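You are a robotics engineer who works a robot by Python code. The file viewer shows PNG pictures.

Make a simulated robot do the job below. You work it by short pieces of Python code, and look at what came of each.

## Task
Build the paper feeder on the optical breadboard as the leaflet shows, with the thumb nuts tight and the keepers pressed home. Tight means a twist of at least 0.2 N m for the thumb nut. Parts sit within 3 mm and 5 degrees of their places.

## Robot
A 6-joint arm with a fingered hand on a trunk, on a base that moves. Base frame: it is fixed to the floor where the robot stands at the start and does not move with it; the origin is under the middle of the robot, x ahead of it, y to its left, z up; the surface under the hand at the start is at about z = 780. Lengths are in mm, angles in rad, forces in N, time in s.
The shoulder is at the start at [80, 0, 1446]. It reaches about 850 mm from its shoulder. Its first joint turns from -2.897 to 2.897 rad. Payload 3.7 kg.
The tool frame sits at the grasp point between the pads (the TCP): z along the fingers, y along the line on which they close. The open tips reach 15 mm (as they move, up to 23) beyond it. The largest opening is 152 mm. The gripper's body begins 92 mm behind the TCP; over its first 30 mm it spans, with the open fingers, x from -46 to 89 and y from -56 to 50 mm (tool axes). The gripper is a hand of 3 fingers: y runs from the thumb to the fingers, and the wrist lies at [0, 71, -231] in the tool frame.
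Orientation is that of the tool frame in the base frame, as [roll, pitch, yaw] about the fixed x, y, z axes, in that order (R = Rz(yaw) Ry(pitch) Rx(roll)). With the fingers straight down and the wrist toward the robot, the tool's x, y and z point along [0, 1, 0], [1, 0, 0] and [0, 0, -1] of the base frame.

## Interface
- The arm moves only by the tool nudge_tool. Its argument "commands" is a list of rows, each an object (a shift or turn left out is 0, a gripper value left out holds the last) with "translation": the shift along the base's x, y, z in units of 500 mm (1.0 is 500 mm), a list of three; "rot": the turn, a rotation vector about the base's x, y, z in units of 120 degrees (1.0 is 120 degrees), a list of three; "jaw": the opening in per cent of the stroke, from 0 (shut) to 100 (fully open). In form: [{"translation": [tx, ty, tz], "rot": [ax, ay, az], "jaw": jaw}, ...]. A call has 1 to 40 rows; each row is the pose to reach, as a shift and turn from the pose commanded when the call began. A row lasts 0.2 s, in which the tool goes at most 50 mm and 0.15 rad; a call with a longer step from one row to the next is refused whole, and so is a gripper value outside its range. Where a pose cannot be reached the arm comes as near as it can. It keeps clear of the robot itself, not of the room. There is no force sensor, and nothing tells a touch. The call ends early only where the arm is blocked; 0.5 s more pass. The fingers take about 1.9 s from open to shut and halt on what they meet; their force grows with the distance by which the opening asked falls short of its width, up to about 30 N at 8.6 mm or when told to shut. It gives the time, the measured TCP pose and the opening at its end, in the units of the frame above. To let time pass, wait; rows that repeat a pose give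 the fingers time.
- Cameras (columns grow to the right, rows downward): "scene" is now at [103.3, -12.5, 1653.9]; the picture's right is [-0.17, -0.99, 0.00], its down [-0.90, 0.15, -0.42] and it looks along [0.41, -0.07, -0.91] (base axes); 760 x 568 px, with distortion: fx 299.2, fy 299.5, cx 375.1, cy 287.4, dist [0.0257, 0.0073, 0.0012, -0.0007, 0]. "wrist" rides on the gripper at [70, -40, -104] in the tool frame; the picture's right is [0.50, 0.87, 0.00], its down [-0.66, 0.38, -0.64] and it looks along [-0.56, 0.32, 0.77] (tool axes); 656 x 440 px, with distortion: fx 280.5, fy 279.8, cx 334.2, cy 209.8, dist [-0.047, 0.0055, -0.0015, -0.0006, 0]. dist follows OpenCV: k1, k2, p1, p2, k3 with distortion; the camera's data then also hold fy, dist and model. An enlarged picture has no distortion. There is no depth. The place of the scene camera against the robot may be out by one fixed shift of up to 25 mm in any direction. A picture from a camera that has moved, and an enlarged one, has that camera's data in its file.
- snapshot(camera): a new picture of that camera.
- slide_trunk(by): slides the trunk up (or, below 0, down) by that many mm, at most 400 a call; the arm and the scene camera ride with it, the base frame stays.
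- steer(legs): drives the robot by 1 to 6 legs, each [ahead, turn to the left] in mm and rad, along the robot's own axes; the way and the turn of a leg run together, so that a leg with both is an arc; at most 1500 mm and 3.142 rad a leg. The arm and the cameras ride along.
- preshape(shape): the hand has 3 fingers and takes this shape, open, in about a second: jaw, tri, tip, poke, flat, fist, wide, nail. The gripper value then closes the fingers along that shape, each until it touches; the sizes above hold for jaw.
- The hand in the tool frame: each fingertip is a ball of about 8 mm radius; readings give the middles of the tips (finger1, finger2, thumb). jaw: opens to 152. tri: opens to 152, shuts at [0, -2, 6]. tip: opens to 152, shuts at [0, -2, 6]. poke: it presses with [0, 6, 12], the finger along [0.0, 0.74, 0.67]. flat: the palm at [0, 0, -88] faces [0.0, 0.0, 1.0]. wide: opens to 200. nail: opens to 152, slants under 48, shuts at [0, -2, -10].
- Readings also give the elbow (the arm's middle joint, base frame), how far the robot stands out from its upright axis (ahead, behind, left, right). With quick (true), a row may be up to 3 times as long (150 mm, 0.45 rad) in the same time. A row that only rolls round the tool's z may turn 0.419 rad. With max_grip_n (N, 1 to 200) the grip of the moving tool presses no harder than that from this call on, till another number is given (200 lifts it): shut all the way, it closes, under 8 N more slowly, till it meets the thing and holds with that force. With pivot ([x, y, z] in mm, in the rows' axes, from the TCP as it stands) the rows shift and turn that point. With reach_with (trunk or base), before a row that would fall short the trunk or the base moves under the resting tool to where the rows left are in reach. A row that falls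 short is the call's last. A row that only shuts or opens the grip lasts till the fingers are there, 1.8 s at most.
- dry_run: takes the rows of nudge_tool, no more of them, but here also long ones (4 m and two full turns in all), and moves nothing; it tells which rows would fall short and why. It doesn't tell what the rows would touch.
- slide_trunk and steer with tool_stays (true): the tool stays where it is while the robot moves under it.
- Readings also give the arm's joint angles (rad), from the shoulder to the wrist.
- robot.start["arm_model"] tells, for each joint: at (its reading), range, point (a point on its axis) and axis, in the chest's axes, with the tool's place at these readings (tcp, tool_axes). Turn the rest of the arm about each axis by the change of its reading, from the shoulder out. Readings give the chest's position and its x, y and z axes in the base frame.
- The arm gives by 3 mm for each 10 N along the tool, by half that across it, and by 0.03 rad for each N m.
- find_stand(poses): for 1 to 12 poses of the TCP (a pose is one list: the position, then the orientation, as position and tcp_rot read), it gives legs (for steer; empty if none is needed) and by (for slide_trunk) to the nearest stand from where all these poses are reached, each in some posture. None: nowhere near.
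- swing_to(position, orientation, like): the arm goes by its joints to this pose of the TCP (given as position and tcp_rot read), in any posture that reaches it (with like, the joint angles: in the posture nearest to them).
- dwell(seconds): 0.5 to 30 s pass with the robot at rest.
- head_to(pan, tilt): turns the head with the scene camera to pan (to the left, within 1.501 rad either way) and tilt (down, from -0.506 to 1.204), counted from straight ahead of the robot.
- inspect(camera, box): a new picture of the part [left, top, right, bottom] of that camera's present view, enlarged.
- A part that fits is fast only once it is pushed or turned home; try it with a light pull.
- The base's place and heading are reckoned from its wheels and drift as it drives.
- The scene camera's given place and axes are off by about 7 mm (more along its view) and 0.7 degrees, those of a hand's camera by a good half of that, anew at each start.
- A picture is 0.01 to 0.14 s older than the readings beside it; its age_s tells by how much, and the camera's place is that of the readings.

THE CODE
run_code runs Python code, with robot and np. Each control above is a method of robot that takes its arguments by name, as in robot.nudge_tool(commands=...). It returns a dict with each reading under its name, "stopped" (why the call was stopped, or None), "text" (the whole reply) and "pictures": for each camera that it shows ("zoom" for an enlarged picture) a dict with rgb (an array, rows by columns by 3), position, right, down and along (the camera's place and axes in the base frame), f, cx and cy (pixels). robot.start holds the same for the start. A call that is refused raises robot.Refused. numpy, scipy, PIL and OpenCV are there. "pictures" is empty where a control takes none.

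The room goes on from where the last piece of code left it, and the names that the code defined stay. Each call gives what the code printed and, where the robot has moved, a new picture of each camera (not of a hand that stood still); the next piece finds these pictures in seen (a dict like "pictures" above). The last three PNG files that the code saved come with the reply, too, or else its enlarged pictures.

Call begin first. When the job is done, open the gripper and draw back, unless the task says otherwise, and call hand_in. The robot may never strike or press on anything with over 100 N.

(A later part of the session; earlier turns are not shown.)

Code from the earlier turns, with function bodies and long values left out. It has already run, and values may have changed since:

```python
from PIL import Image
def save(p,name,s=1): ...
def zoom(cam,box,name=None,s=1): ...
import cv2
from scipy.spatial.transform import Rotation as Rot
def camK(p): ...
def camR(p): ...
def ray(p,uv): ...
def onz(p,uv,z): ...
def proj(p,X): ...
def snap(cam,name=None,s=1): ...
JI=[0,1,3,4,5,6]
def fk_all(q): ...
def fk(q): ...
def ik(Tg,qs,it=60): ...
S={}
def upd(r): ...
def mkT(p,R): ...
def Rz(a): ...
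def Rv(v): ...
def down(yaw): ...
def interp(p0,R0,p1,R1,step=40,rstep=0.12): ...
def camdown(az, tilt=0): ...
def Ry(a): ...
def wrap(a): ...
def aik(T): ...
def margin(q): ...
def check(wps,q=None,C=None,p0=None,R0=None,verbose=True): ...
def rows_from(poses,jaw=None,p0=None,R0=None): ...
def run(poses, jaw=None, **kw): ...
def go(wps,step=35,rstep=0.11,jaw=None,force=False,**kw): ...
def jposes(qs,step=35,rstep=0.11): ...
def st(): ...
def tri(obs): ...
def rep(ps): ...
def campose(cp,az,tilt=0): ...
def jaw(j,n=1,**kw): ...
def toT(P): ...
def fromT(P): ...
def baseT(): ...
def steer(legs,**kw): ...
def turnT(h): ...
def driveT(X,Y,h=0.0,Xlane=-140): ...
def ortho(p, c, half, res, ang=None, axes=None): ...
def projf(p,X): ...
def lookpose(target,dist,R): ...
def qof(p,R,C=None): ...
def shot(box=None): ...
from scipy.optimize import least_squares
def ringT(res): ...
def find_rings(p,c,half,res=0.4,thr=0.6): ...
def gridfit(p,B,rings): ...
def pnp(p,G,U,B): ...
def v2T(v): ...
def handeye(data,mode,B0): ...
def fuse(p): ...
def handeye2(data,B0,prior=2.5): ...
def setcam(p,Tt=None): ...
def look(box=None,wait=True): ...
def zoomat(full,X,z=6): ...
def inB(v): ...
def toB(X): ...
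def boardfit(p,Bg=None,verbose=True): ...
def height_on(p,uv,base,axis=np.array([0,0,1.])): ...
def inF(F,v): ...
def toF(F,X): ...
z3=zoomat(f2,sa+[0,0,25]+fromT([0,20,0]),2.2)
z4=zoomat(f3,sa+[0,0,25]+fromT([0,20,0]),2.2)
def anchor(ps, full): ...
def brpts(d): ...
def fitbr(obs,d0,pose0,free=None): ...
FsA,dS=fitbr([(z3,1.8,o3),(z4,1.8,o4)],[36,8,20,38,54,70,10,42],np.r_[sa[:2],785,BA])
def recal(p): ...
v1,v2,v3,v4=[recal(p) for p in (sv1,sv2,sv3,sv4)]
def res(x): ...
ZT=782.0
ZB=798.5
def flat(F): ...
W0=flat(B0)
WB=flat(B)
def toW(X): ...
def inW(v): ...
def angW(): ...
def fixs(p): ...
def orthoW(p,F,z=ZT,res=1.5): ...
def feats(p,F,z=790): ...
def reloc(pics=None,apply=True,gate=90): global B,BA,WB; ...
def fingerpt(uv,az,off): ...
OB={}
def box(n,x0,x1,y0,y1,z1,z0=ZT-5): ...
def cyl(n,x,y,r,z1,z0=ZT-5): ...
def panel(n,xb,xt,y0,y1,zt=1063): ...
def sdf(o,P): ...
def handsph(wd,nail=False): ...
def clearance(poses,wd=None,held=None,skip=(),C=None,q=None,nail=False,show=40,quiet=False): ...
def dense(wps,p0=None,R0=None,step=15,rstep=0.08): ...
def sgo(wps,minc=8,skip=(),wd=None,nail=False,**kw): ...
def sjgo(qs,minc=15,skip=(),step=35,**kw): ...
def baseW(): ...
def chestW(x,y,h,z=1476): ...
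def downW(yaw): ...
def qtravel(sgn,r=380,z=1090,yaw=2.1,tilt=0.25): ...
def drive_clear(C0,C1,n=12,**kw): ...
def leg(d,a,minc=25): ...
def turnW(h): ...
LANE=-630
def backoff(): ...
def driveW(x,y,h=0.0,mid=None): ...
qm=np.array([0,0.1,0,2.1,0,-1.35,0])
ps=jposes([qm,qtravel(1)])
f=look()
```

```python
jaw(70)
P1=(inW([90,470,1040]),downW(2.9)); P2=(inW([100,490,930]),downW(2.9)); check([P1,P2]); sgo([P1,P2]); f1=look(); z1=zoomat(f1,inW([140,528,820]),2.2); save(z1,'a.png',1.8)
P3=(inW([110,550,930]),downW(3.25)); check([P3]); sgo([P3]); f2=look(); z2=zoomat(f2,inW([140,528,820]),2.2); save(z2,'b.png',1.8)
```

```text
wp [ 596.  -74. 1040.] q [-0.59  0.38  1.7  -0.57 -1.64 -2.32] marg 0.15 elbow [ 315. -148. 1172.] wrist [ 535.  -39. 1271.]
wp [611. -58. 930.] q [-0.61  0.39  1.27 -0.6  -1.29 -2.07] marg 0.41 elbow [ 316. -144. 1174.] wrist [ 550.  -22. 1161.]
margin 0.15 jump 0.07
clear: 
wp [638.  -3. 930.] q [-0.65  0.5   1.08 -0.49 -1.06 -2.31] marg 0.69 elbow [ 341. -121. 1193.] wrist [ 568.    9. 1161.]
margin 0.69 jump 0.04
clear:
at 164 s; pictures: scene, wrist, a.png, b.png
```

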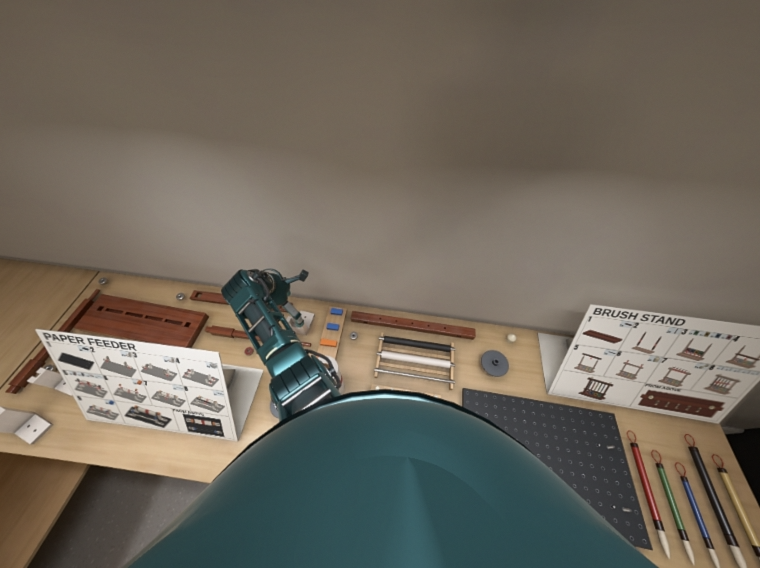

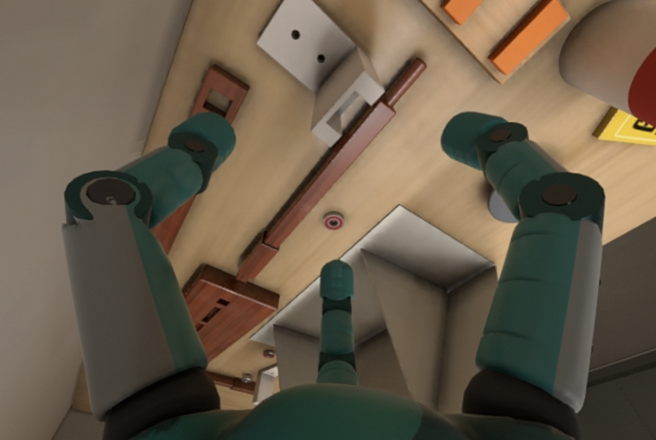

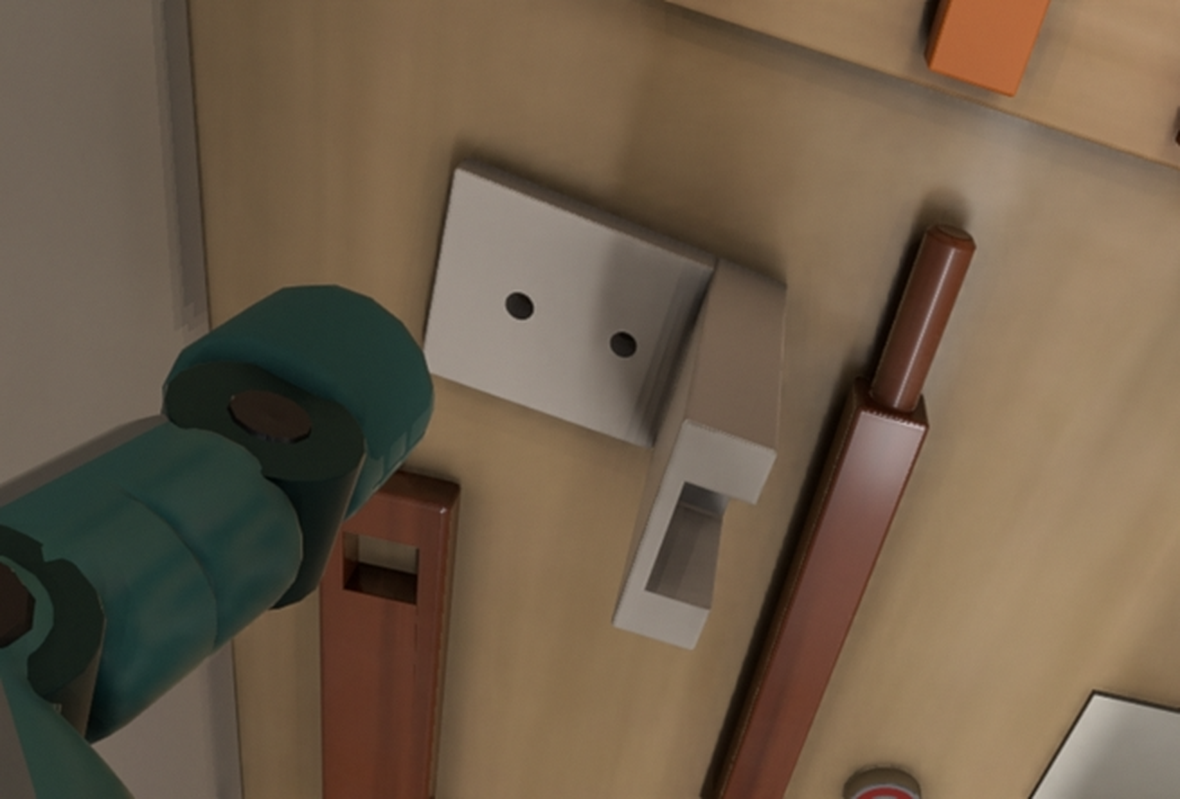

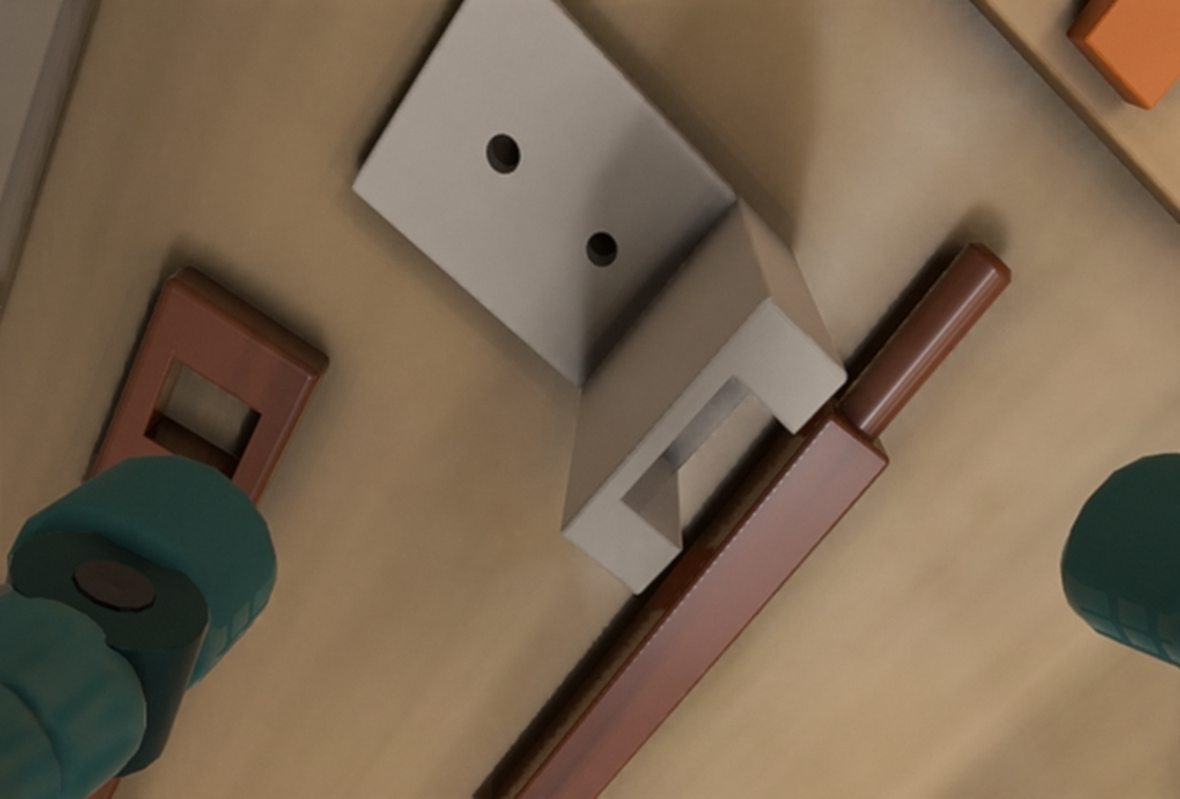

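```python
o1=dict(stud=(519,306),pin=(623,344),fMt=(456,168),fMb=(461,160),aMt=(715,268),aPt=(653,447),bMb=(785,286),aMH=(686,420),bMH=(777,451),aPH=(613,624),bPH=(693,649),sMa=(685,482),sMb=(757,504),sPa=(644,589),sPb=(710,609))
o2=dict(stud=(503,154),pin=(601,249),fPt=(352,189),aPt=(582,388),aMt=(737,201),aMH=(771,297),bMH=(848,376),aPH=(561,531),bPH=(637,596),sMa=(735,375),sMb=(795,434),sPa=(621,499),sPb=(683,550))
FtA,dT=fitbr([(z1,1.8,o1),(z2,1.8,o2)],[50,8,20,39,57,85,23,43],np.r_[inW([160,528,ZT]),angW()+np.pi/2])
from scipy.ndimage import map_coordinates, gaussian_filter
def seg(a,b,n=None,trim=1.2):
    a=np.array(a,float);b=np.array(b,float);L=np.linalg.norm(b-a); n=max(3,int(L/1.5)) if n is None else n
    t=np.linspace(trim/L,1-trim/L,n)[:,None]; return a+(b-a)*t,np.tile((b-a)/L,(n,1))
def circ(c,r,n=24,u=(1,0,0),v=(0,1,0)):
    t=np.linspace(0,2*np.pi,n,endpoint=False)[:,None]; u=np.array(u,float);v=np.array(v,float)
    return np.array(c,float)+r*(np.cos(t)*u+np.sin(t)*v),-np.sin(t)*u+np.cos(t)*v
def br_model(d):
    W,t,e,a,b,H,sw,sb=d[:8]; h=W/2; E=[]
    for s_ in (1,-1):
        x=s_*h
        E+=[seg((x,-e,t),(x,a,t),30),seg((x,-e,0),(x,b,0),30),seg((x,a,t),(x,a,H),30),seg((x,b,0),(x,b,H),30),seg((x,a,H),(x,b,H),12),seg((x,b,H),(s_*sw/2,b,H),8),seg((s_*sw/2,sb,H),(s_*sw/2,b,H),8)]
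    E+=[seg((h,-e,t),(-h,-e,t),25),seg((h,-e,0),(-h,-e,0),25),seg((h,a,H),(-h,a,H),25),seg((sw/2,sb,H),(-sw/2,sb,H),8),seg((h,b,0),(-h,b,0),20),circ((0,0,t),d[8] if len(d)>8 else 3.3),circ((0,25,t),d[9] if len(d)>9 else 3.2)]
    return np.vstack([x[0] for x in E]),np.vstack([x[1] for x in E]),[((-h,-e,0),(h,a,t)),((-h,a,0),(h,b,H))]
def visible(P,cam,boxes):
    ok=np.ones(len(P),bool); D=cam-P; D=D/np.linalg.norm(D,axis=1)[:,None]
    for lo,hi in boxes:
        lo=np.array(lo)+0.05;hi=np.array(hi)-0.05
        with np.errstate(divide='ignore',invalid='ignore'): t1=(lo-P)/D;t2=(hi-P)/D
        tn=np.minimum(t1,t2).max(1);tf=np.maximum(t1,t2).min(1); ok&=~((tn<tf)&(tf>0))
    return ok
def prep(p):
    if 'lab' not in p:
        p['lab']=gaussian_filter(cv2.cvtColor(p['rgb'],cv2.COLOR_RGB2LAB).astype(np.float32),(0.8,0.8,0))
        c=cv2.GaussianBlur(p['rgb'],(3,3),0).astype(float); teal=(c[...,1]>c[...,0]*1.18+3)&(c[...,1]>c[...,2]*0.85)
        p['teal']=cv2.dilate(cv2.morphologyEx(teal.astype(np.uint8),cv2.MORPH_OPEN,np.ones((3,3))),np.ones((7,7)))
def edge_meas(p,P,Tn,rng_,thr=2.0):
    prep(p); u=projf(p,P); t=projf(p,P+Tn*0.2)-u; t/=np.linalg.norm(t,axis=1)[:,None]+1e-9; n=np.c_[-t[:,1],t[:,0]]
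    H,W=p['teal'].shape; s=np.arange(-rng_-1,rng_+1.01,0.5); pr=0
    for k in (-1.5,0,1.5):
        Q=u[:,None]+n[:,None]*s[None,:,None]+t[:,None]*k
        pr=pr+np.stack([map_coordinates(p['lab'][...,c],[Q[...,1],Q[...,0]],order=1,mode='nearest') for c in range(3)],-1)/3
    g=np.linalg.norm((pr[:,2:]-pr[:,:-2])*[1,2,2],axis=2); s=s[1:-1]
    pk=np.zeros_like(g); pk[:,1:-1]=np.where((g[:,1:-1]>=g[:,2:])&(g[:,1:-1]>=g[:,:-2]),g[:,1:-1],0)
    i=(np.sqrt(pk)*np.exp(-0.5*(s/rng_)**2*1.5)).argmax(1).clip(1,len(s)-2); r=np.arange(len(u))
    den=g[r,i-1]-2*g[r,i]+g[r,i+1]; off=s[i]+0.5*np.clip(0.5*(g[r,i-1]-g[r,i+1])/np.where(den<-1e-6,den,-1e9),-1,1)
    m=u+n*off[:,None]; ok=(pk[r,i]>thr)&(u[:,0]>3)&(u[:,0]<W-4)&(u[:,1]>3)&(u[:,1]<H-4)
    mi=np.clip(np.round(m).astype(int),0,[W-1,H-1]); ok&=p['teal'][mi[:,1],mi[:,0]]==0
    return m,n,ok
def efit(pics,fun,x0,ranges=(8,5,3,2),prior=None,verbose=True):
    # fun(x,p) -> world points, tangents, visible
    x=np.array(x0,float)
    for rg in ranges:
        M=[]
        for p in pics:
            P,Tn,vis=fun(x,p); m,n,ok=edge_meas(p,P,Tn,rg); M.append((m,n,ok&vis))
        def res(x):
            o=[((projf(p,fun(x,p)[0])-m)*n).sum(1)[ok] for p,(m,n,ok) in zip(pics,M)]
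            return np.concatenate(o+([] if prior is None else [prior(x)]))
        r=least_squares(res,x,loss='cauchy',f_scale=max(0.5,rg/5),x_scale='jac'); x=r.x
    sd=np.sqrt(np.abs(np.diag(np.linalg.pinv(r.jac.T@r.jac))))*0.5
    if verbose: print('efit n',len(r.fun),'inl',(np.abs(r.fun)<1).sum(),'med %.2f'%np.median(np.abs(r.fun)))
    return x,sd
def overlay(p,P,name,s=1.6,col=(255,0,0),more=()):
    im=cv2.resize(p['rgb'],None,fx=s,fy=s,interpolation=cv2.INTER_CUBIC)
    for Q,c in [(P,col)]+list(more):
        for u in projf(p,Q)*s+(s-1)/2:
            if np.abs(u).max()<5000: cv2.circle(im,(int(u[0]*16),int(u[1]*16)),14,c,-1,cv2.LINE_AA,4)
    if name: Image.fromarray(im).save(name)
    return im
def place(model,F,p):
    P,Tn,bx=model; return P@F[:3,:3].T+F[:3,3],Tn@F[:3,:3].T,visible(P,toF(F,p['position']),bx)
x0=np.r_[FtA[:3,3],np.arctan2(FtA[1,0],FtA[0,0]),dT,3.3,3.2]
fun=lambda x,p: place(br_model(x[4:]),mkT(x[:3],Rz(x[3])),p)
x,sd=efit([z1,z2],fun,x0); print(x,sd,sep='\n'); FtA=mkT(x[:3],Rz(x[3])); dT=x[4:]
P,_,v=fun(x,z2); overlay(z2,P[v],'a.png')
x0=np.r_[FsA[:3,3],np.arctan2(FsA[1,0],FsA[0,0]),dS,3.3,3.2]; x,sd=efit([z3,z4],fun,x0); print(x,sd,sep='\n'); dS=x[4:]
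```

```text
pose [683.4  -42.61 779.57   1.19] dims [50.23  6.86 19.54 40.33 57.98 81.37 26.91 44.23] rms 1.49
efit n 663 inl 594 med 0.32
[683.36 -42.68 786.08   1.19  50.48   0.48  19.79  40.32  58.01  75.01  27.26  44.05   3.24   3.1 ]
[0.05 0.04 0.16 0.   0.05 0.17 0.06 0.06 0.07 0.18 0.1  0.08 0.05 0.07]
efit n 625 inl 590 med 0.24
[ 293.83 -349.09  780.85   -0.34   37.57    9.75   19.34   39.63   57.05   70.66   10.81   43.62    3.17    3.04]
[0.04 0.04 0.16 0.   0.05 0.15 0.05 0.05 0.05 0.16 0.14 0.07 0.04 0.04]
at 164 s; pictures: a.png
```

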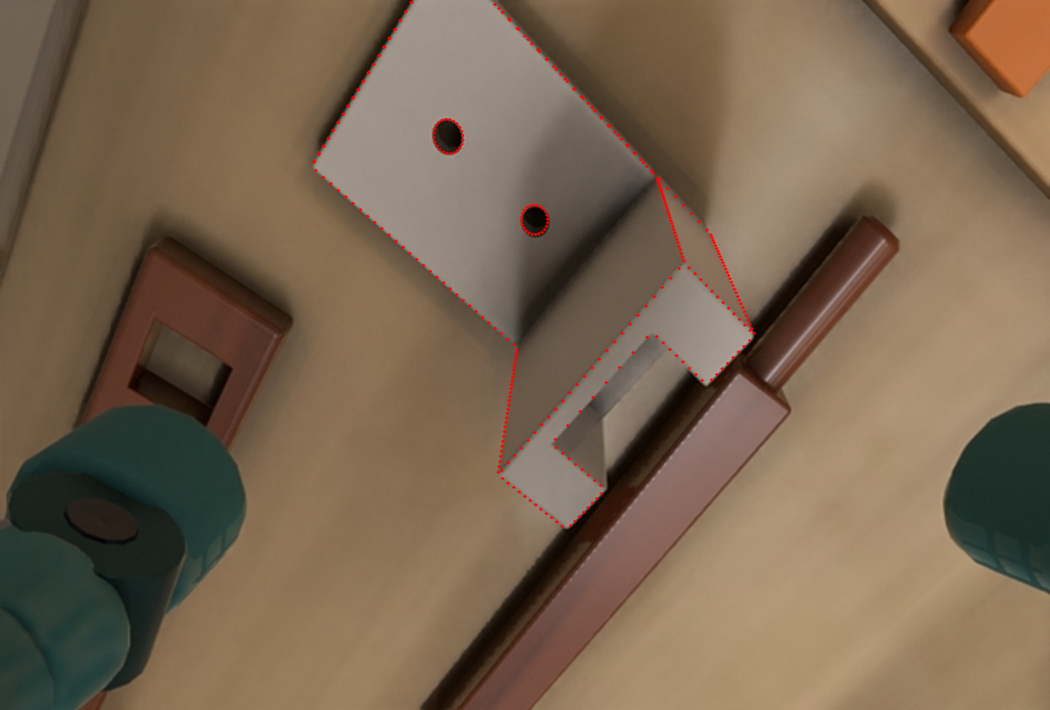

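```python
ZT=780.5
dS=np.array([37.6,9.8,19.35,39.65,57.05,70.7,10.8,43.5,3.18,3.05]); dT=np.array([49.65,9.8,19.45,39.65,57.05,83.1,26.8,43.4,3.18,3.05])
def fit_upright(pics,d,F0,ranges=(12,8,5,3,2),name=None):
    m=br_model(d); fun=lambda x,p: place(m,mkT(x[:3],Rz(x[3])),p)
    x,sd=efit(pics,fun,np.r_[F0[:3,3],np.arctan2(F0[1,0],F0[0,0])],ranges); print('pose W',toW(x[:3]),'yaw %.4f'%wrap(x[3]-angW()))
    if name: P,_,v=fun(x,pics[-1]); overlay(pics[-1],P[v],name)
    return mkT(x[:3],Rz(x[3]))
FtA[2,3]=ZT; fit_upright([z1],dT,FtA); FtA=fit_upright([z2],dT,FtA)
def rel(dp=(0,0,0),dr=(0,0,0),step=10,rstep=0.06,jaw=None,**kw):
    dp=np.array(dp,float);dr=np.array(dr,float); n=max(1,int(np.ceil(max(np.linalg.norm(dp)/step,np.linalg.norm(dr)/rstep))))
    rows=[{'translation':list(map(float,dp*k/n/500)),'rot':list(map(float,dr*k/n/np.radians(120)))} for k in range(1,n+1)]
    if jaw is not None:
        for r in rows: r['jaw']=float(jaw)
    r=upd(robot.nudge_tool(commands=rows,**kw))
    if r['stopped']: print('STOPPED',r['stopped'])
    return r
def perr(p,R):
    T=S['Tt']; return np.array(p)-T[:3,3],Rot.from_matrix(R@T[:3,:3].T).as_rotvec()
def fine(p,R,tol=0.6,n=3):
    for i in range(n+1):
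        f=look(); dp,dr=perr(p,R)
        if (np.linalg.norm(dp)<tol and np.linalg.norm(dr)<0.005) or i==n: break
        rel(dp,dr)
    print('fine',i,dp,dr*1000); return f
def grasp_br(F,d,depth=17):
    r=(d[4]-d[3]+16)/1.5
    return inF(F,[0,d[3]+r-8,d[5]-depth+6]),down(np.arctan2(F[1,1],F[0,1]))
G=grasp_br(FtA,dT); print(toW(G[0]))
jaw(50); sgo([(G[0]+[0,0,45],G[1])],skip=['tallA']); f=fine(G[0]+[0,0,45],G[1]); z=zoomat(f,inF(FtA,[0,30,40]),1.6); FtA=fit_upright([z],dT,FtA,name='a.png'); G=grasp_br(FtA,dT)
sgo([G],skip=['tallA'],step=12); f=fine(*G); st()
```

```text
efit n 328 inl 279 med 0.44
pose W [164.59 523.07 780.54] yaw 1.4742
efit n 323 inl 285 med 0.30
pose W [165.01 524.21 780.9 ] yaw 1.4776
[111.33 529.23 853.  ]
clear: 
fine 3 [ 1.05 -0.28 -0.49] [-2.13  3.69  2.11]
efit n 56 inl 49 med 0.21
pose W [165.88 526.73 772.95] yaw 1.4441
clear: post1 23(f10@3)
wp [635. -19. 845.] q [-0.65  0.62  0.57 -0.74 -0.87 -1.82] marg -9.00 elbow [ 370. -106. 1219.] wrist [ 570.    7. 1089.]
margin -9.00 jump 0.16
Traceback (most recent call last):
  File "code47", line 30, in <module>
    sgo([G],skip=['tallA'],step=12); f=fine(*G); st()
    ~~~^^^^^^^^^^^^^^^^^^^^^^^^^^^^
  File "code42", line 52, in sgo
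    return go(wps,**kw)
  File "code10", line 23, in go
    check(wps); raise Exception('path infeasible')
                ^^^^^^^^^^^^^^^^^^^^^^^^^^^^^^^^^^
Exception: path infeasible
at 170 s; pictures: scene, wrist, a.png
```

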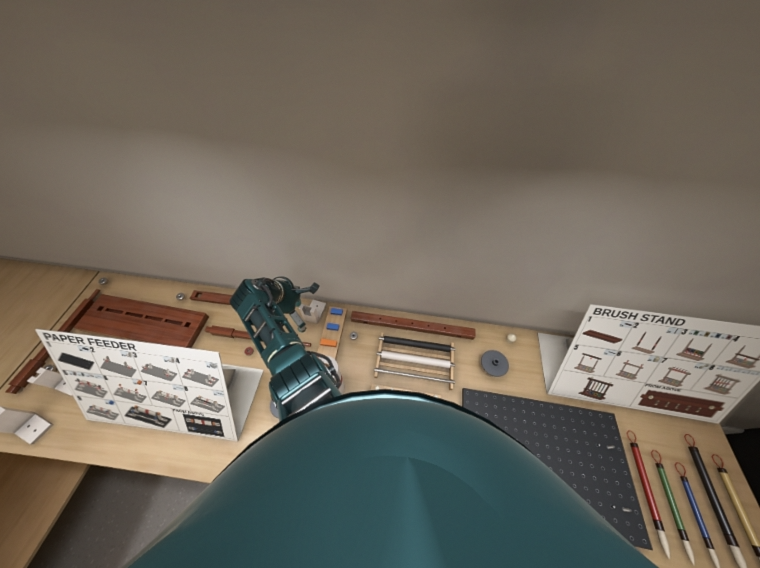

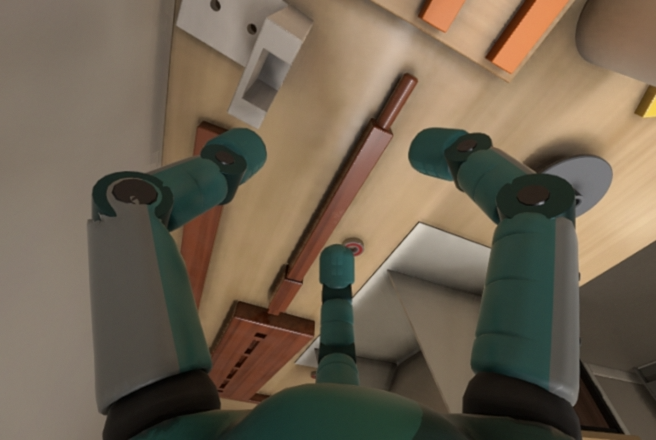

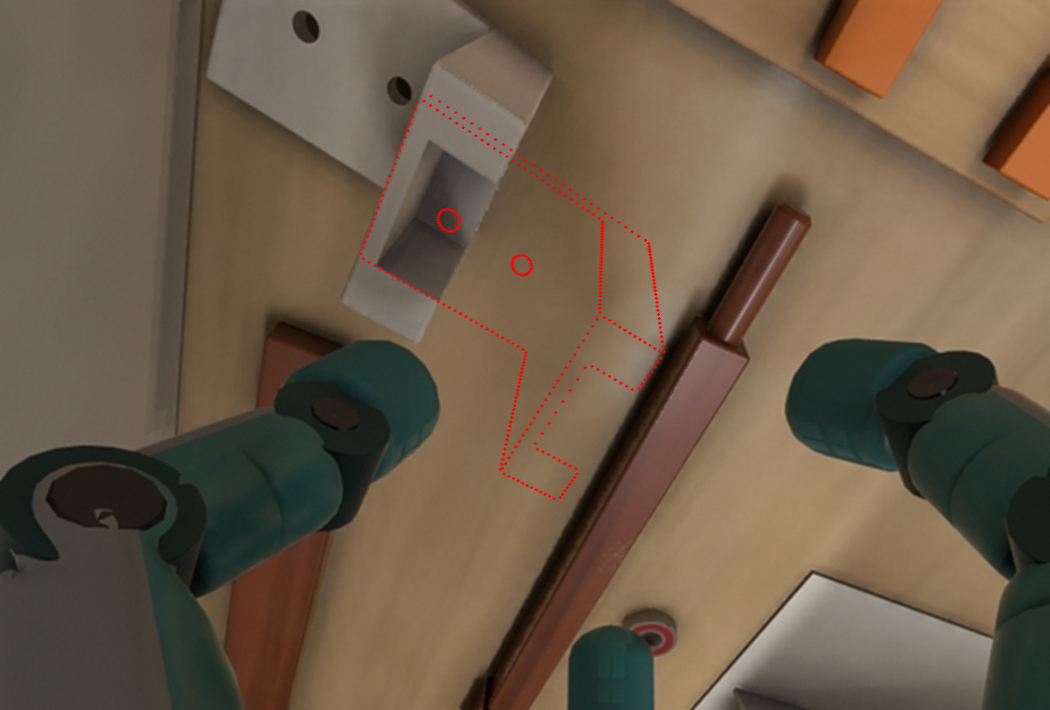

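```python
st(); print(toW(S['p']), S['r']['text'])
ims=[ortho(p,inW([130,520,ZT+10]),130,0.5,ang=angW())[0] for p in (f1,f2,f)]
save(np.hstack(ims),'a.png')
zs=zoom('scene',[270,280,350,340],'b.png')
```

```text
p [633.5 -22.8 898.3] z [ 0.  0. -1.] yawY 2.760 w 76.1 q [-0.64  0.5   0.96 -0.61 -1.06 -2.05] base [  95.   -207.2    -0.13] chest z 1476 t 169.6
[111.66 529.85 898.3 ] time_s: 169.6
position: [633.5, -22.8, 898.3]
tcp_rot: [-3.139, 0.003, -1.952]
width: 76.1
shape: jaw
fingertips: [[40.0, 23.1, 6.9], [-39.9, 23.4, 6.1], [0.7, -46.7, 6.4]]
joint angles: [-0.644, 0.501, 0.0, 0.958, -0.611, -1.061, -2.051]
elbow: [339.0, -121.1, 1192.5]
trunk travel left (down, up): [-836.0, 4.0]
robot x, y, heading: [95.0, -207.2, -0.127]
stands out: [592.0, 268.0, 333.0, 304.0]
chest position: [93.3, -208.4, 1475.9]
chest axes: [[0.9914, -0.1306, -0.0001], [0.1306, 0.9914, -0.0001], [0.0001, 0.0001, 1.0]]
head pan, tilt: [-0.002, 1.0]
at 170 s; pictures: a.png, b.png
```

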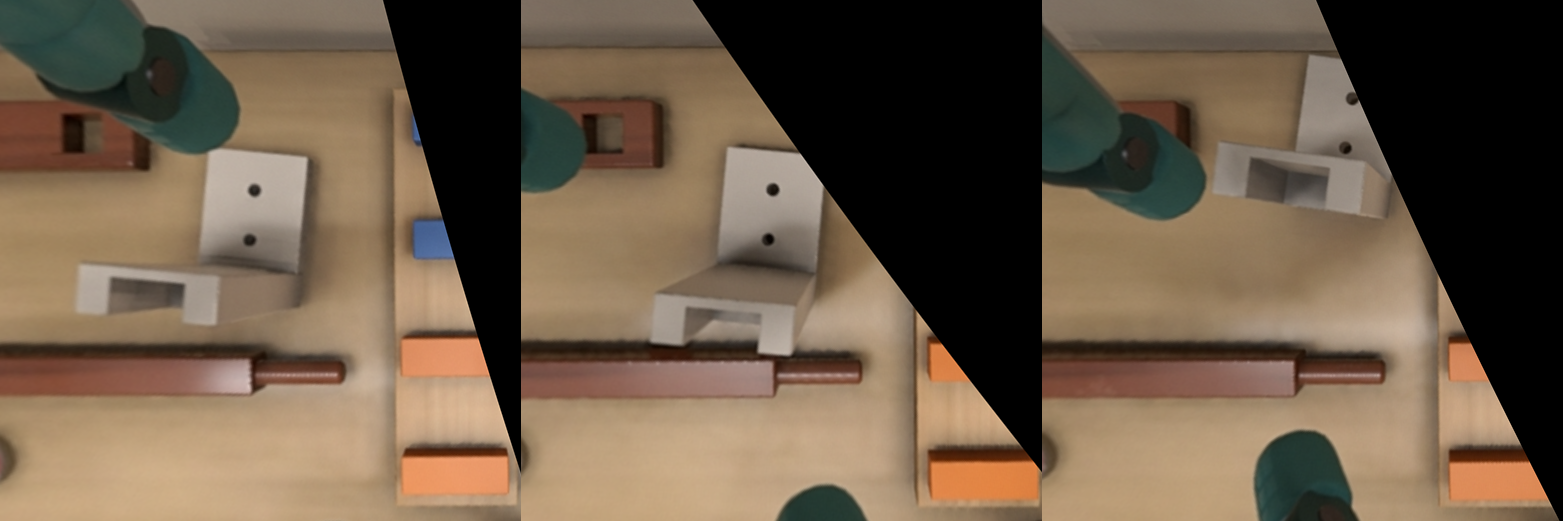

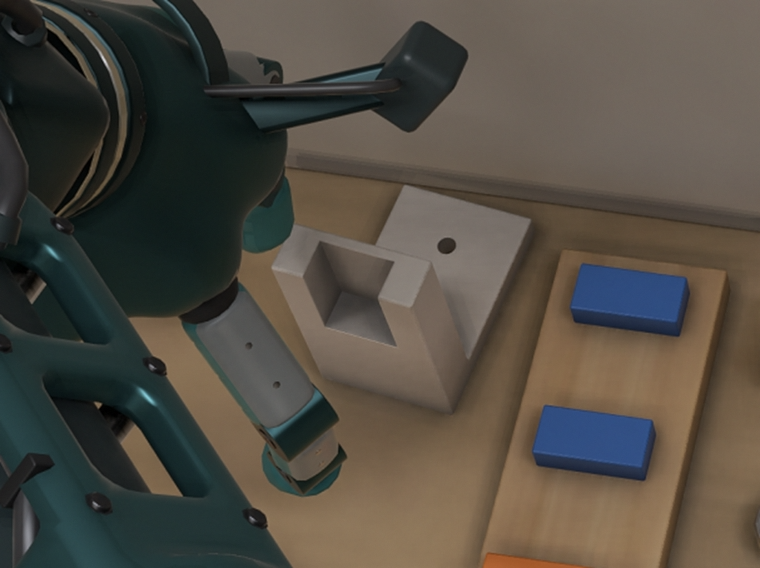

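```python
F=FtA.copy(); F[:3,3]=inW([210.5,495,ZT]); F[:3,:3]=Rz(angW()+1.45); FtA=fit_upright([z],dT,F,ranges=(20,12,8,5,3,2))
box('tallA',145,232,470,530,865)
def trunk(by,stay=True):
    r=upd(robot.slide_trunk(by=float(by),tool_stays=stay))
    if r['stopped']: print('TRUNK STOPPED',r['stopped'])
rel([0,0,15]); trunk(-70); st()
G=grasp_br(FtA,dT); check([(G[0]+[0,0,55],G[1]),G]); clearance(dense([(G[0]+[0,0,55],G[1]),G]))
sgo([(G[0]+[0,0,55],G[1])],skip=['tallA'],minc=5); f=look(); z=zoomat(f,inF(FtA,[0,30,40]),1.6); FtA=fit_upright([z],dT,FtA,name='a.png'); G=grasp_br(FtA,dT)
```

```text
efit n 290 inl 255 med 0.45
pose W [210.82 495.34 779.44] yaw 1.4310
p [632.9 -20.5 915.8] z [ 0.   -0.01 -1.  ] yawY 2.760 w 76.1 q [-0.65  0.48  1.31 -0.55 -1.35 -2.25] base [  95.   -207.2    -0.13] chest z 1406 t 172.1
wp [670. -62. 907.] q [-0.54  0.54  1.18 -0.52 -1.25 -2.27] marg 0.68 elbow [ 363. -136. 1132.] wrist [ 605.  -32. 1137.]
wp [670. -62. 852.] q [-0.54  0.57  0.93 -0.58 -1.06 -2.14] marg 0.76 elbow [ 368. -134. 1137.] wrist [ 605.  -32. 1082.]
margin 0.68 jump 0.07
clear: tallA -27(th0@7), wall 11(th2@3), krack 28(f10@7)
clear: wall 11(th2@3)
efit n 339 inl 325 med 0.27
pose W [210.5  496.38 779.63] yaw 1.4313
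at 173 s; pictures: scene, wrist, a.png
```

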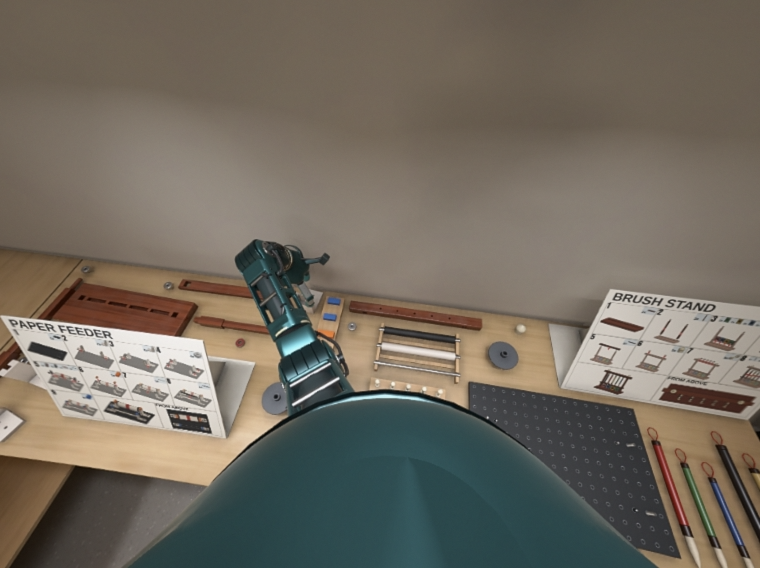

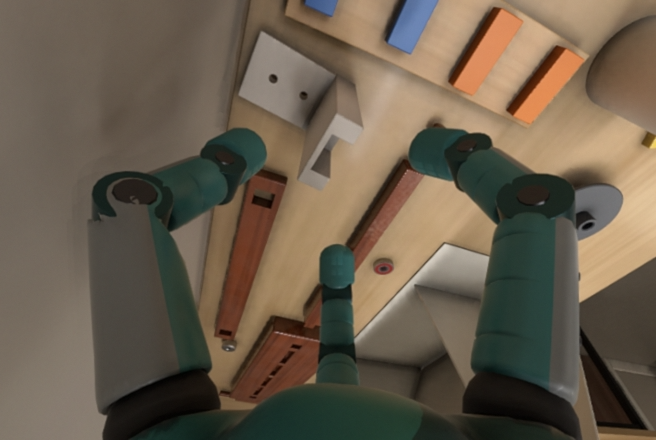

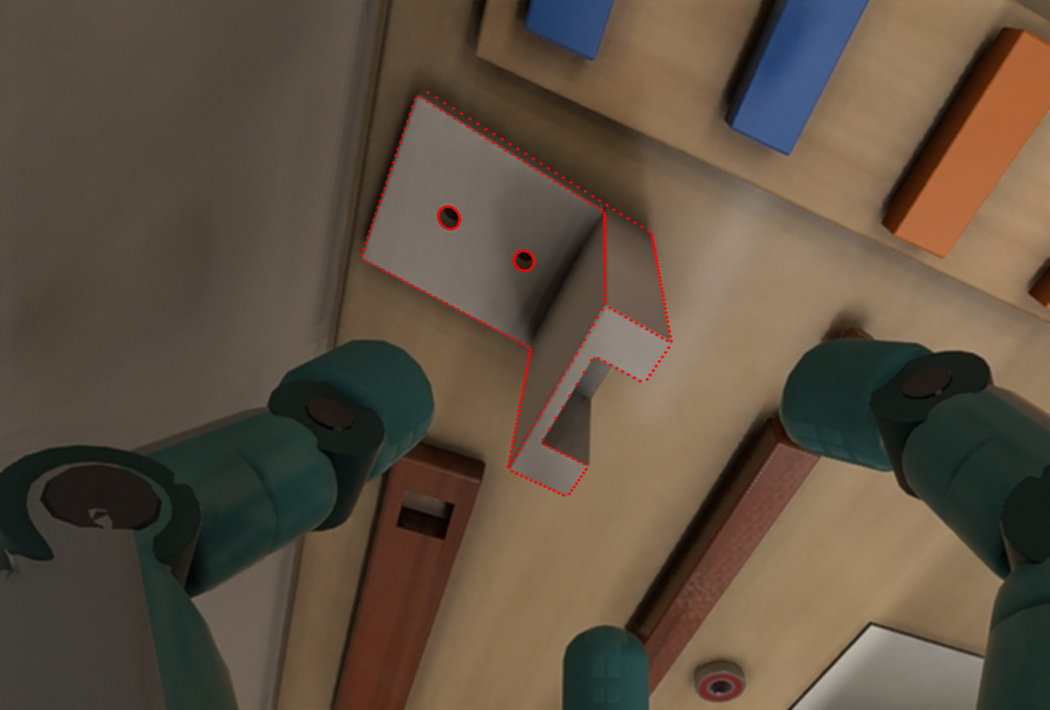

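```python
sgo([G],skip=['tallA'],minc=5,step=12); f=look(); print(perr(*G)); z=zoomat(f,inF(FtA,[0,30,40]),1.6); FtA=fit_upright([z],dT,FtA,name='a.png'); G=grasp_br(FtA,dT); print(perr(*G))
```

```text
clear: wall 12(th2@3), krack 28(f10@3)
(array([ 1.06,  0.72, -1.26]), array([-0.  ,  0.  , -0.01]))
efit n 327 inl 309 med 0.30
pose W [210.28 496.58 779.72] yaw 1.4309
(array([ 0.91,  0.99, -1.17]), array([-0.  ,  0.  , -0.01]))
at 175 s; pictures: scene, wrist, a.png
```

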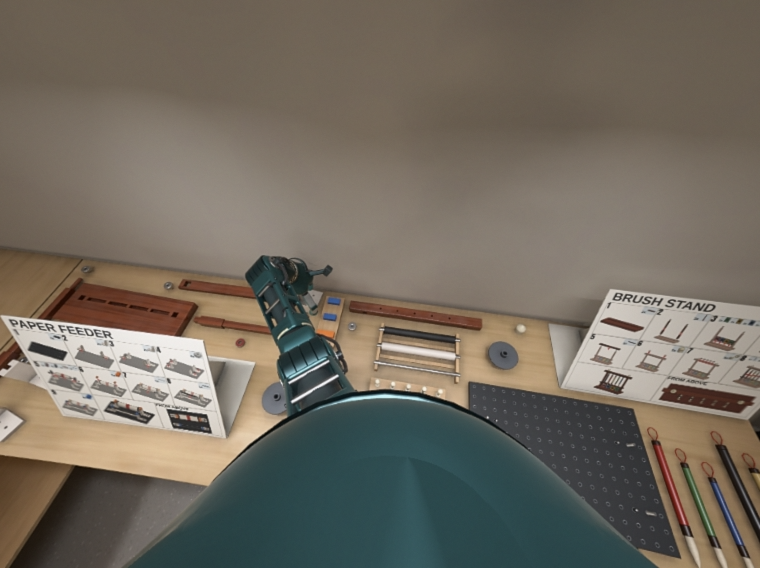

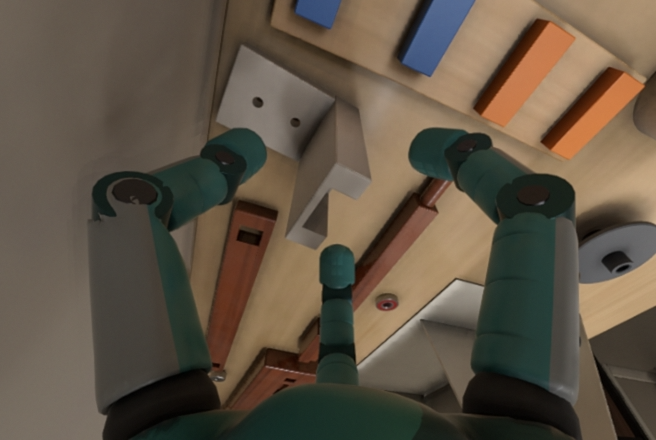

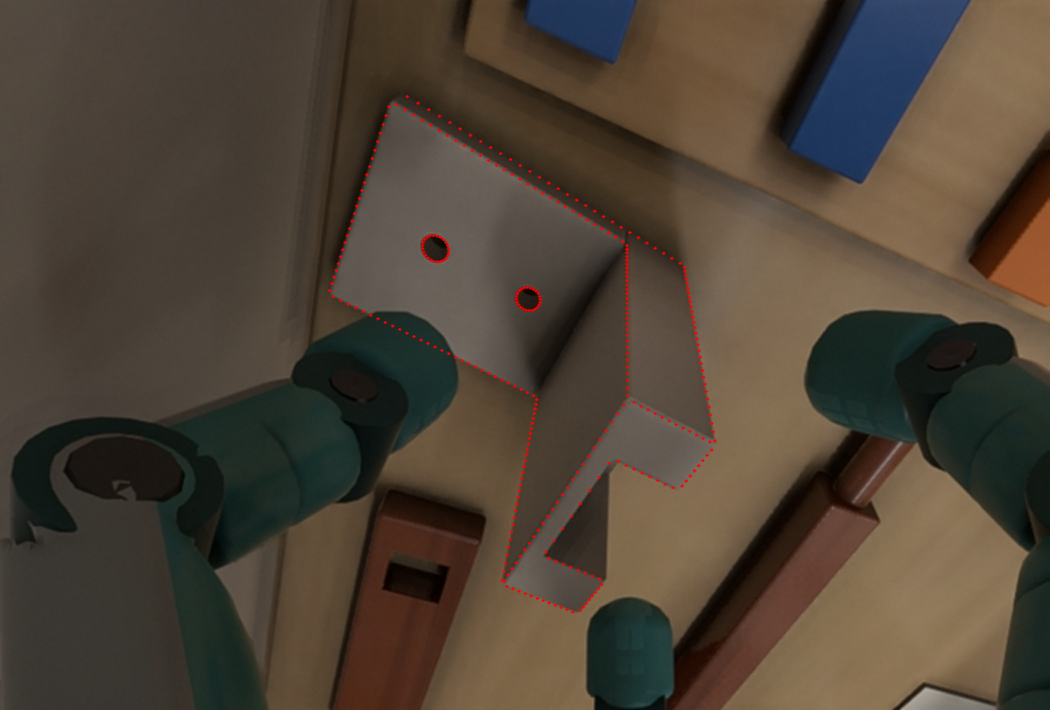

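```python
rel(*perr(*G)); r=jaw(24); r=jaw(16); r=upd(robot.dwell(seconds=0.5)); print(r['width'],r['fingertips'])
def fit6(pics,model,F0,ranges=(10,6,4,2),name=None,verbose=True):
    def un(x): return F0@mkT(x[:3],Rv(x[3:6]))
    fun=lambda x,p: place(model,un(x),p)
    x,sd=efit(pics,fun,np.zeros(6),ranges,verbose=verbose)
    if name: P,_,v=fun(x,pics[-1]); overlay(pics[-1],P[v],name)
    return un(x)
def showF(F,t=''): print(t,'pos',F[:3,3],'rot mrad',Rot.from_matrix(F[:3,:3]).as_rotvec()*1000)
f=look(); z=zoomat(f,inF(FtA,[0,30,40]),1.6); F=fit6([z],br_model(dT),FtA); showF(np.linalg.inv(FtA)@F,'moved')
r=jaw(12); r=upd(robot.dwell(seconds=0.5)); print(r['width'],r['fingertips'])
f=look(); z=zoomat(f,inF(FtA,[0,30,40]),1.6); F=fit6([z],br_model(dT),F,name='a.png'); showF(np.linalg.inv(FtA)@F,'moved')
```

```text
26.6 [[14.3, 7.7, 3.6], [-14.3, 7.4, 3.7], [0.3, -22.3, 5.5]]
efit n 293 inl 273 med 0.37
moved pos [-0.01 -0.2   0.21] rot mrad [18.29 -8.34  1.41]
22.4 [[-5.5, -3.0, -8.2], [-8.8, 5.4, 1.6], [0.6, -20.8, 5.7]]
efit n 295 inl 266 med 0.32
moved pos [-0.38  2.41  1.15] rot mrad [ 65.06 -11.64 -45.93]
at 181 s; pictures: scene, wrist, a.png
```

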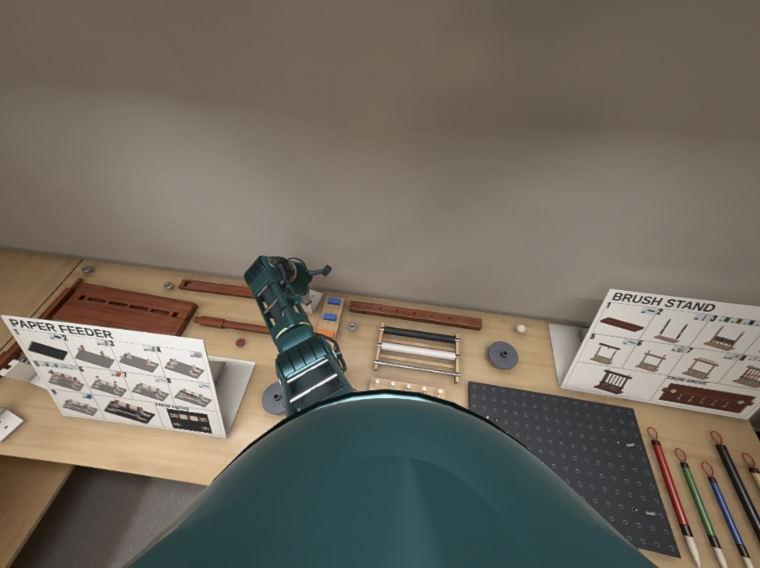

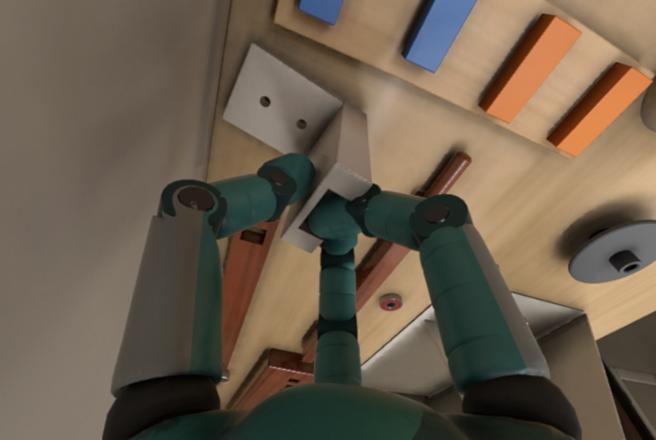

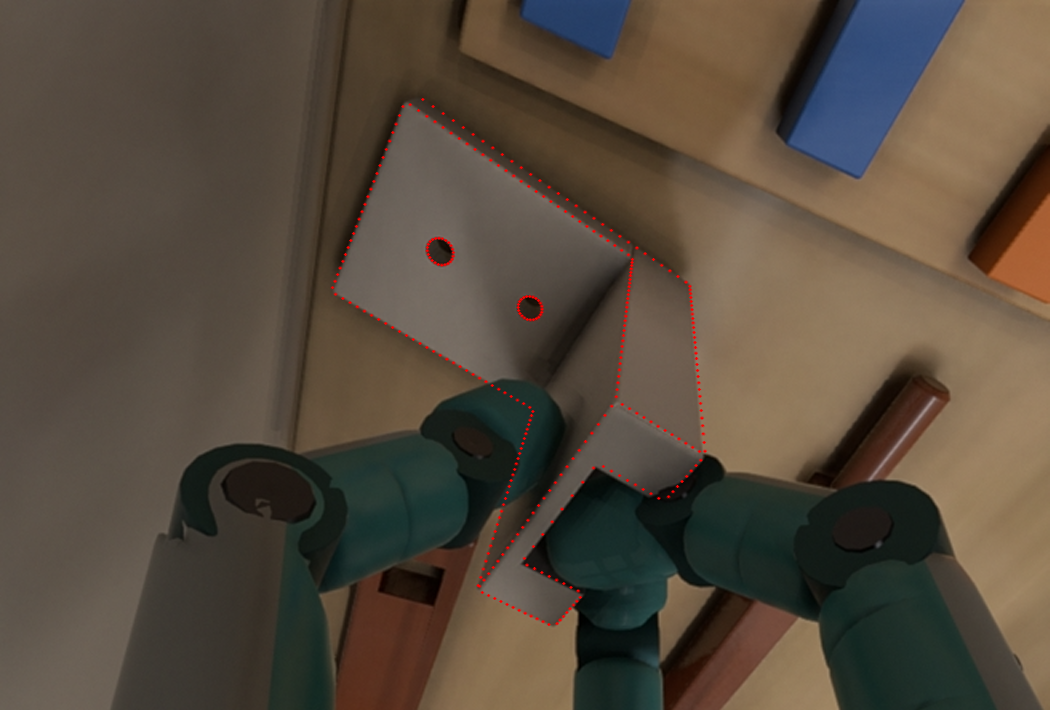

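```python
r=jaw(22); r=jaw(30); r=jaw(50); print(r['width'],r['fingertips'])
f=look(); z=zoomat(f,inF(FtA,[0,30,40]),1.6); F=fit6([z],br_model(dT),F,ranges=(16,10,6,4,2),name='a.png'); showF(np.linalg.inv(FtA)@F,'moved'); FtA=fit_upright([z],dT,F)
# slot depth from the earlier front view is checked below
rel([0,0,60]); st()
```

```text
75.1 [[39.2, 22.7, 6.8], [-40.0, 23.5, 5.8], [-0.1, -46.4, 5.8]]
efit n 324 inl 288 med 0.22
moved pos [ 1.54 -2.44  0.15] rot mrad [-3.8   0.98 47.13]
efit n 323 inl 296 med 0.28
pose W [212.79 497.7  780.08] yaw 1.4792
p [670.8 -62.2 910.3] z [-0.  0. -1.] yawY 2.711 w 75.3 q [-0.54  0.55  1.18 -0.52 -1.26 -2.27] base [  95.   -207.2    -0.13] chest z 1406 t 186.2
at 186 s; pictures: scene, wrist, a.png
```

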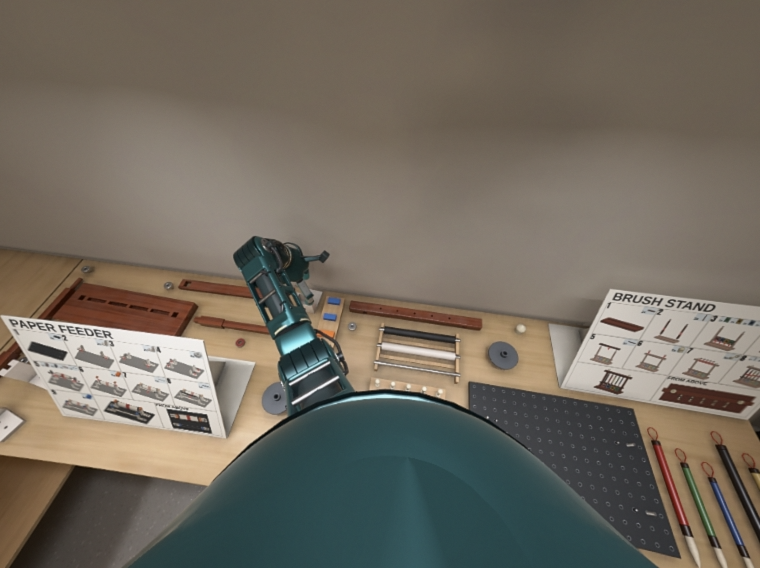

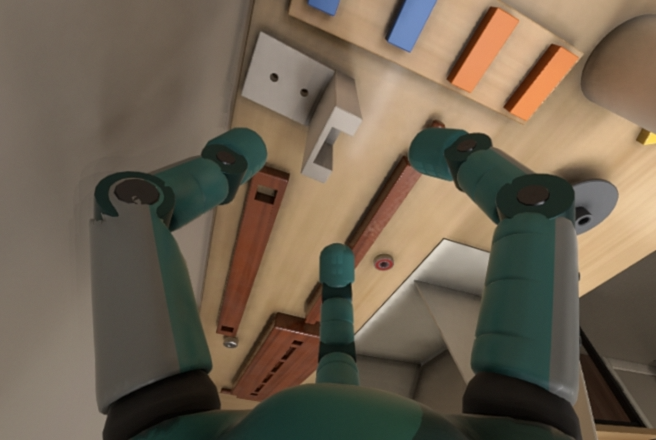

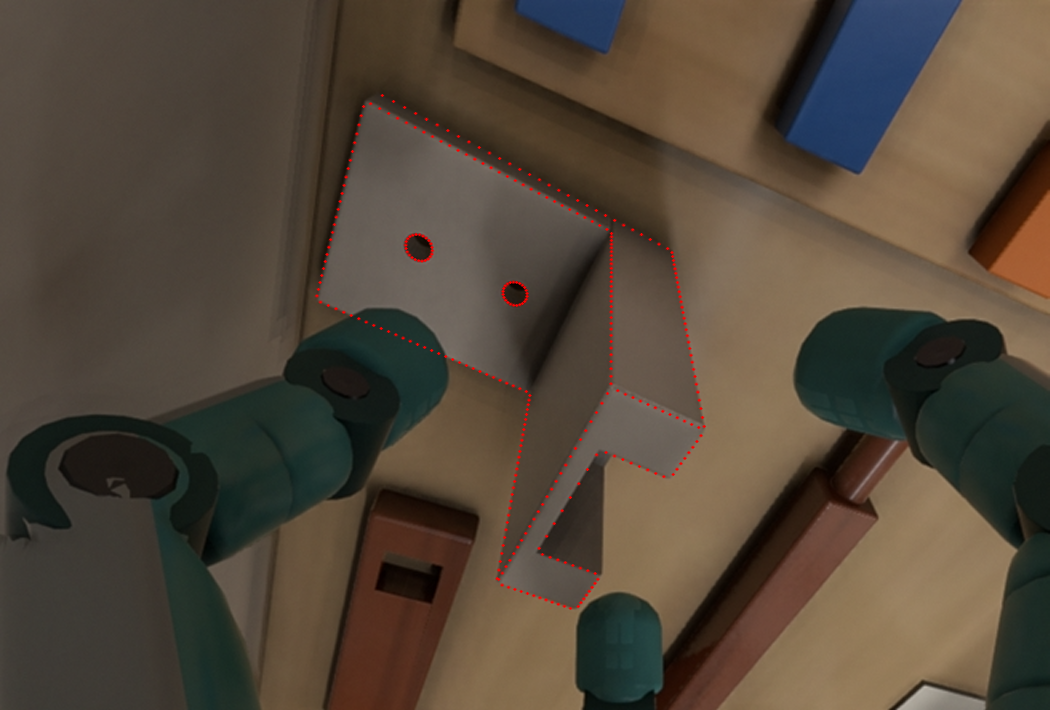

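```python
def grasp_br2(F,d,side,zt=33):
    # side=+1: foot along tool +x; side=-1: foot along tool -x
    r=((d[4]-d[3])/2+8)/0.866; fh=np.arctan2(-F[1,1],-F[0,1]); R=down(fh-side*np.pi/2)
    return inF(F,[0,(d[3]+d[4])/2,zt+6])-R[:,1]*(d[0]/2-(r-8)),R
G=grasp_br2(FtA,dT,-1); print(toW(G[0]))
for zc in (1406,1380,1350):
    C=S['C'].copy(); C[2,3]=zc
    for dz in (0,40,80):
        q=qof(G[0]+[0,0,dz],G[1],C); print(zc,dz,None if q is None else (q[JI],round(margin(q),2)))
clearance(dense([(G[0]+[0,0,80],G[1]),G]),wd=60)
```

```text
[163.41 488.63 819.08]
1406 0 None
1406 40 None
1406 80 None
1380 0 None
1380 40 None
1380 80 None
1350 0 None
1350 40 None
1350 80 (array([-0.51,  1.03,  0.39, -0.52, -1.89, -0.86]), np.float64(0.11))
clear: tallA -33(f20@23), krack -7(th0@24), wall 12(f22@18), table 23(f10@24), post1 34(f10@24)
at 186 s; pictures: none, as the robot has not moved
```

```python
def reach_m(P,C):
    T=np.linalg.inv(C)@mkT(*P); so=aik(T)
    if not so: return -9,None
    q=so[0]; return min(margin(q),(q[3]-0.35),q[1]+0.15),q
def best_stand(Ps,xs,ys,hs=(0,),zs=range(1250,1480,25),top=6,**kw):
    out=[]
    for x in xs:
        for y in ys:
            for h in hs:
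                for z in zs:
                    C=chestW(x,y,h,z); out.append((min(reach_m(P,C)[0] for P in Ps),x,y,h,z))
    out.sort(reverse=True)
    for o in out[:top]:
        C=chestW(*o[1:]); print(np.round(o,2),reach_m(Ps[0],C)[1][JI] if o[0]>-9 else None); clearance(Ps,C=C,**kw)
    return out
Ps=[(G[0]+[0,0,dz],G[1]) for dz in (0,75)]
b=baseW()
for d in (40,70,100): best_stand(Ps,[b[0]+d*np.cos(b[2])],[b[1]+d*np.sin(b[2])],[b[2]],top=1,wd=50)
f=look(); ims=ortho(f,inW([170,450,812]),70,0.2,ang=angW())[0]; save(ims,'a.png')
```

```text
[  -0.2  -314.33  206.37    0.16 1325.  ] [-0.54  0.82  0.62 -0.51 -1.93 -0.84]
clear: tallA -36(f20@0), krack -6(th0@0), wall 14(f22@0), table 23(f10@0), post1 36(f11@0)
[  -0.15 -284.71  211.13    0.16 1375.  ] [-0.57  0.76  0.56 -0.47 -1.83 -0.75]
clear: tallA -36(f20@0), krack -6(th0@0), wall 14(f22@0), table 23(f10@0), post1 36(f11@0)
[  -0.16 -255.09  215.9     0.16 1400.  ] [-0.6   0.65  0.67 -0.46 -1.85 -0.72]
clear: tallA -36(f20@0), krack -6(th0@0), wall 14(f22@0), table 23(f10@0), post1 36(f11@0)
at 187 s; pictures: scene, wrist, a.png
```

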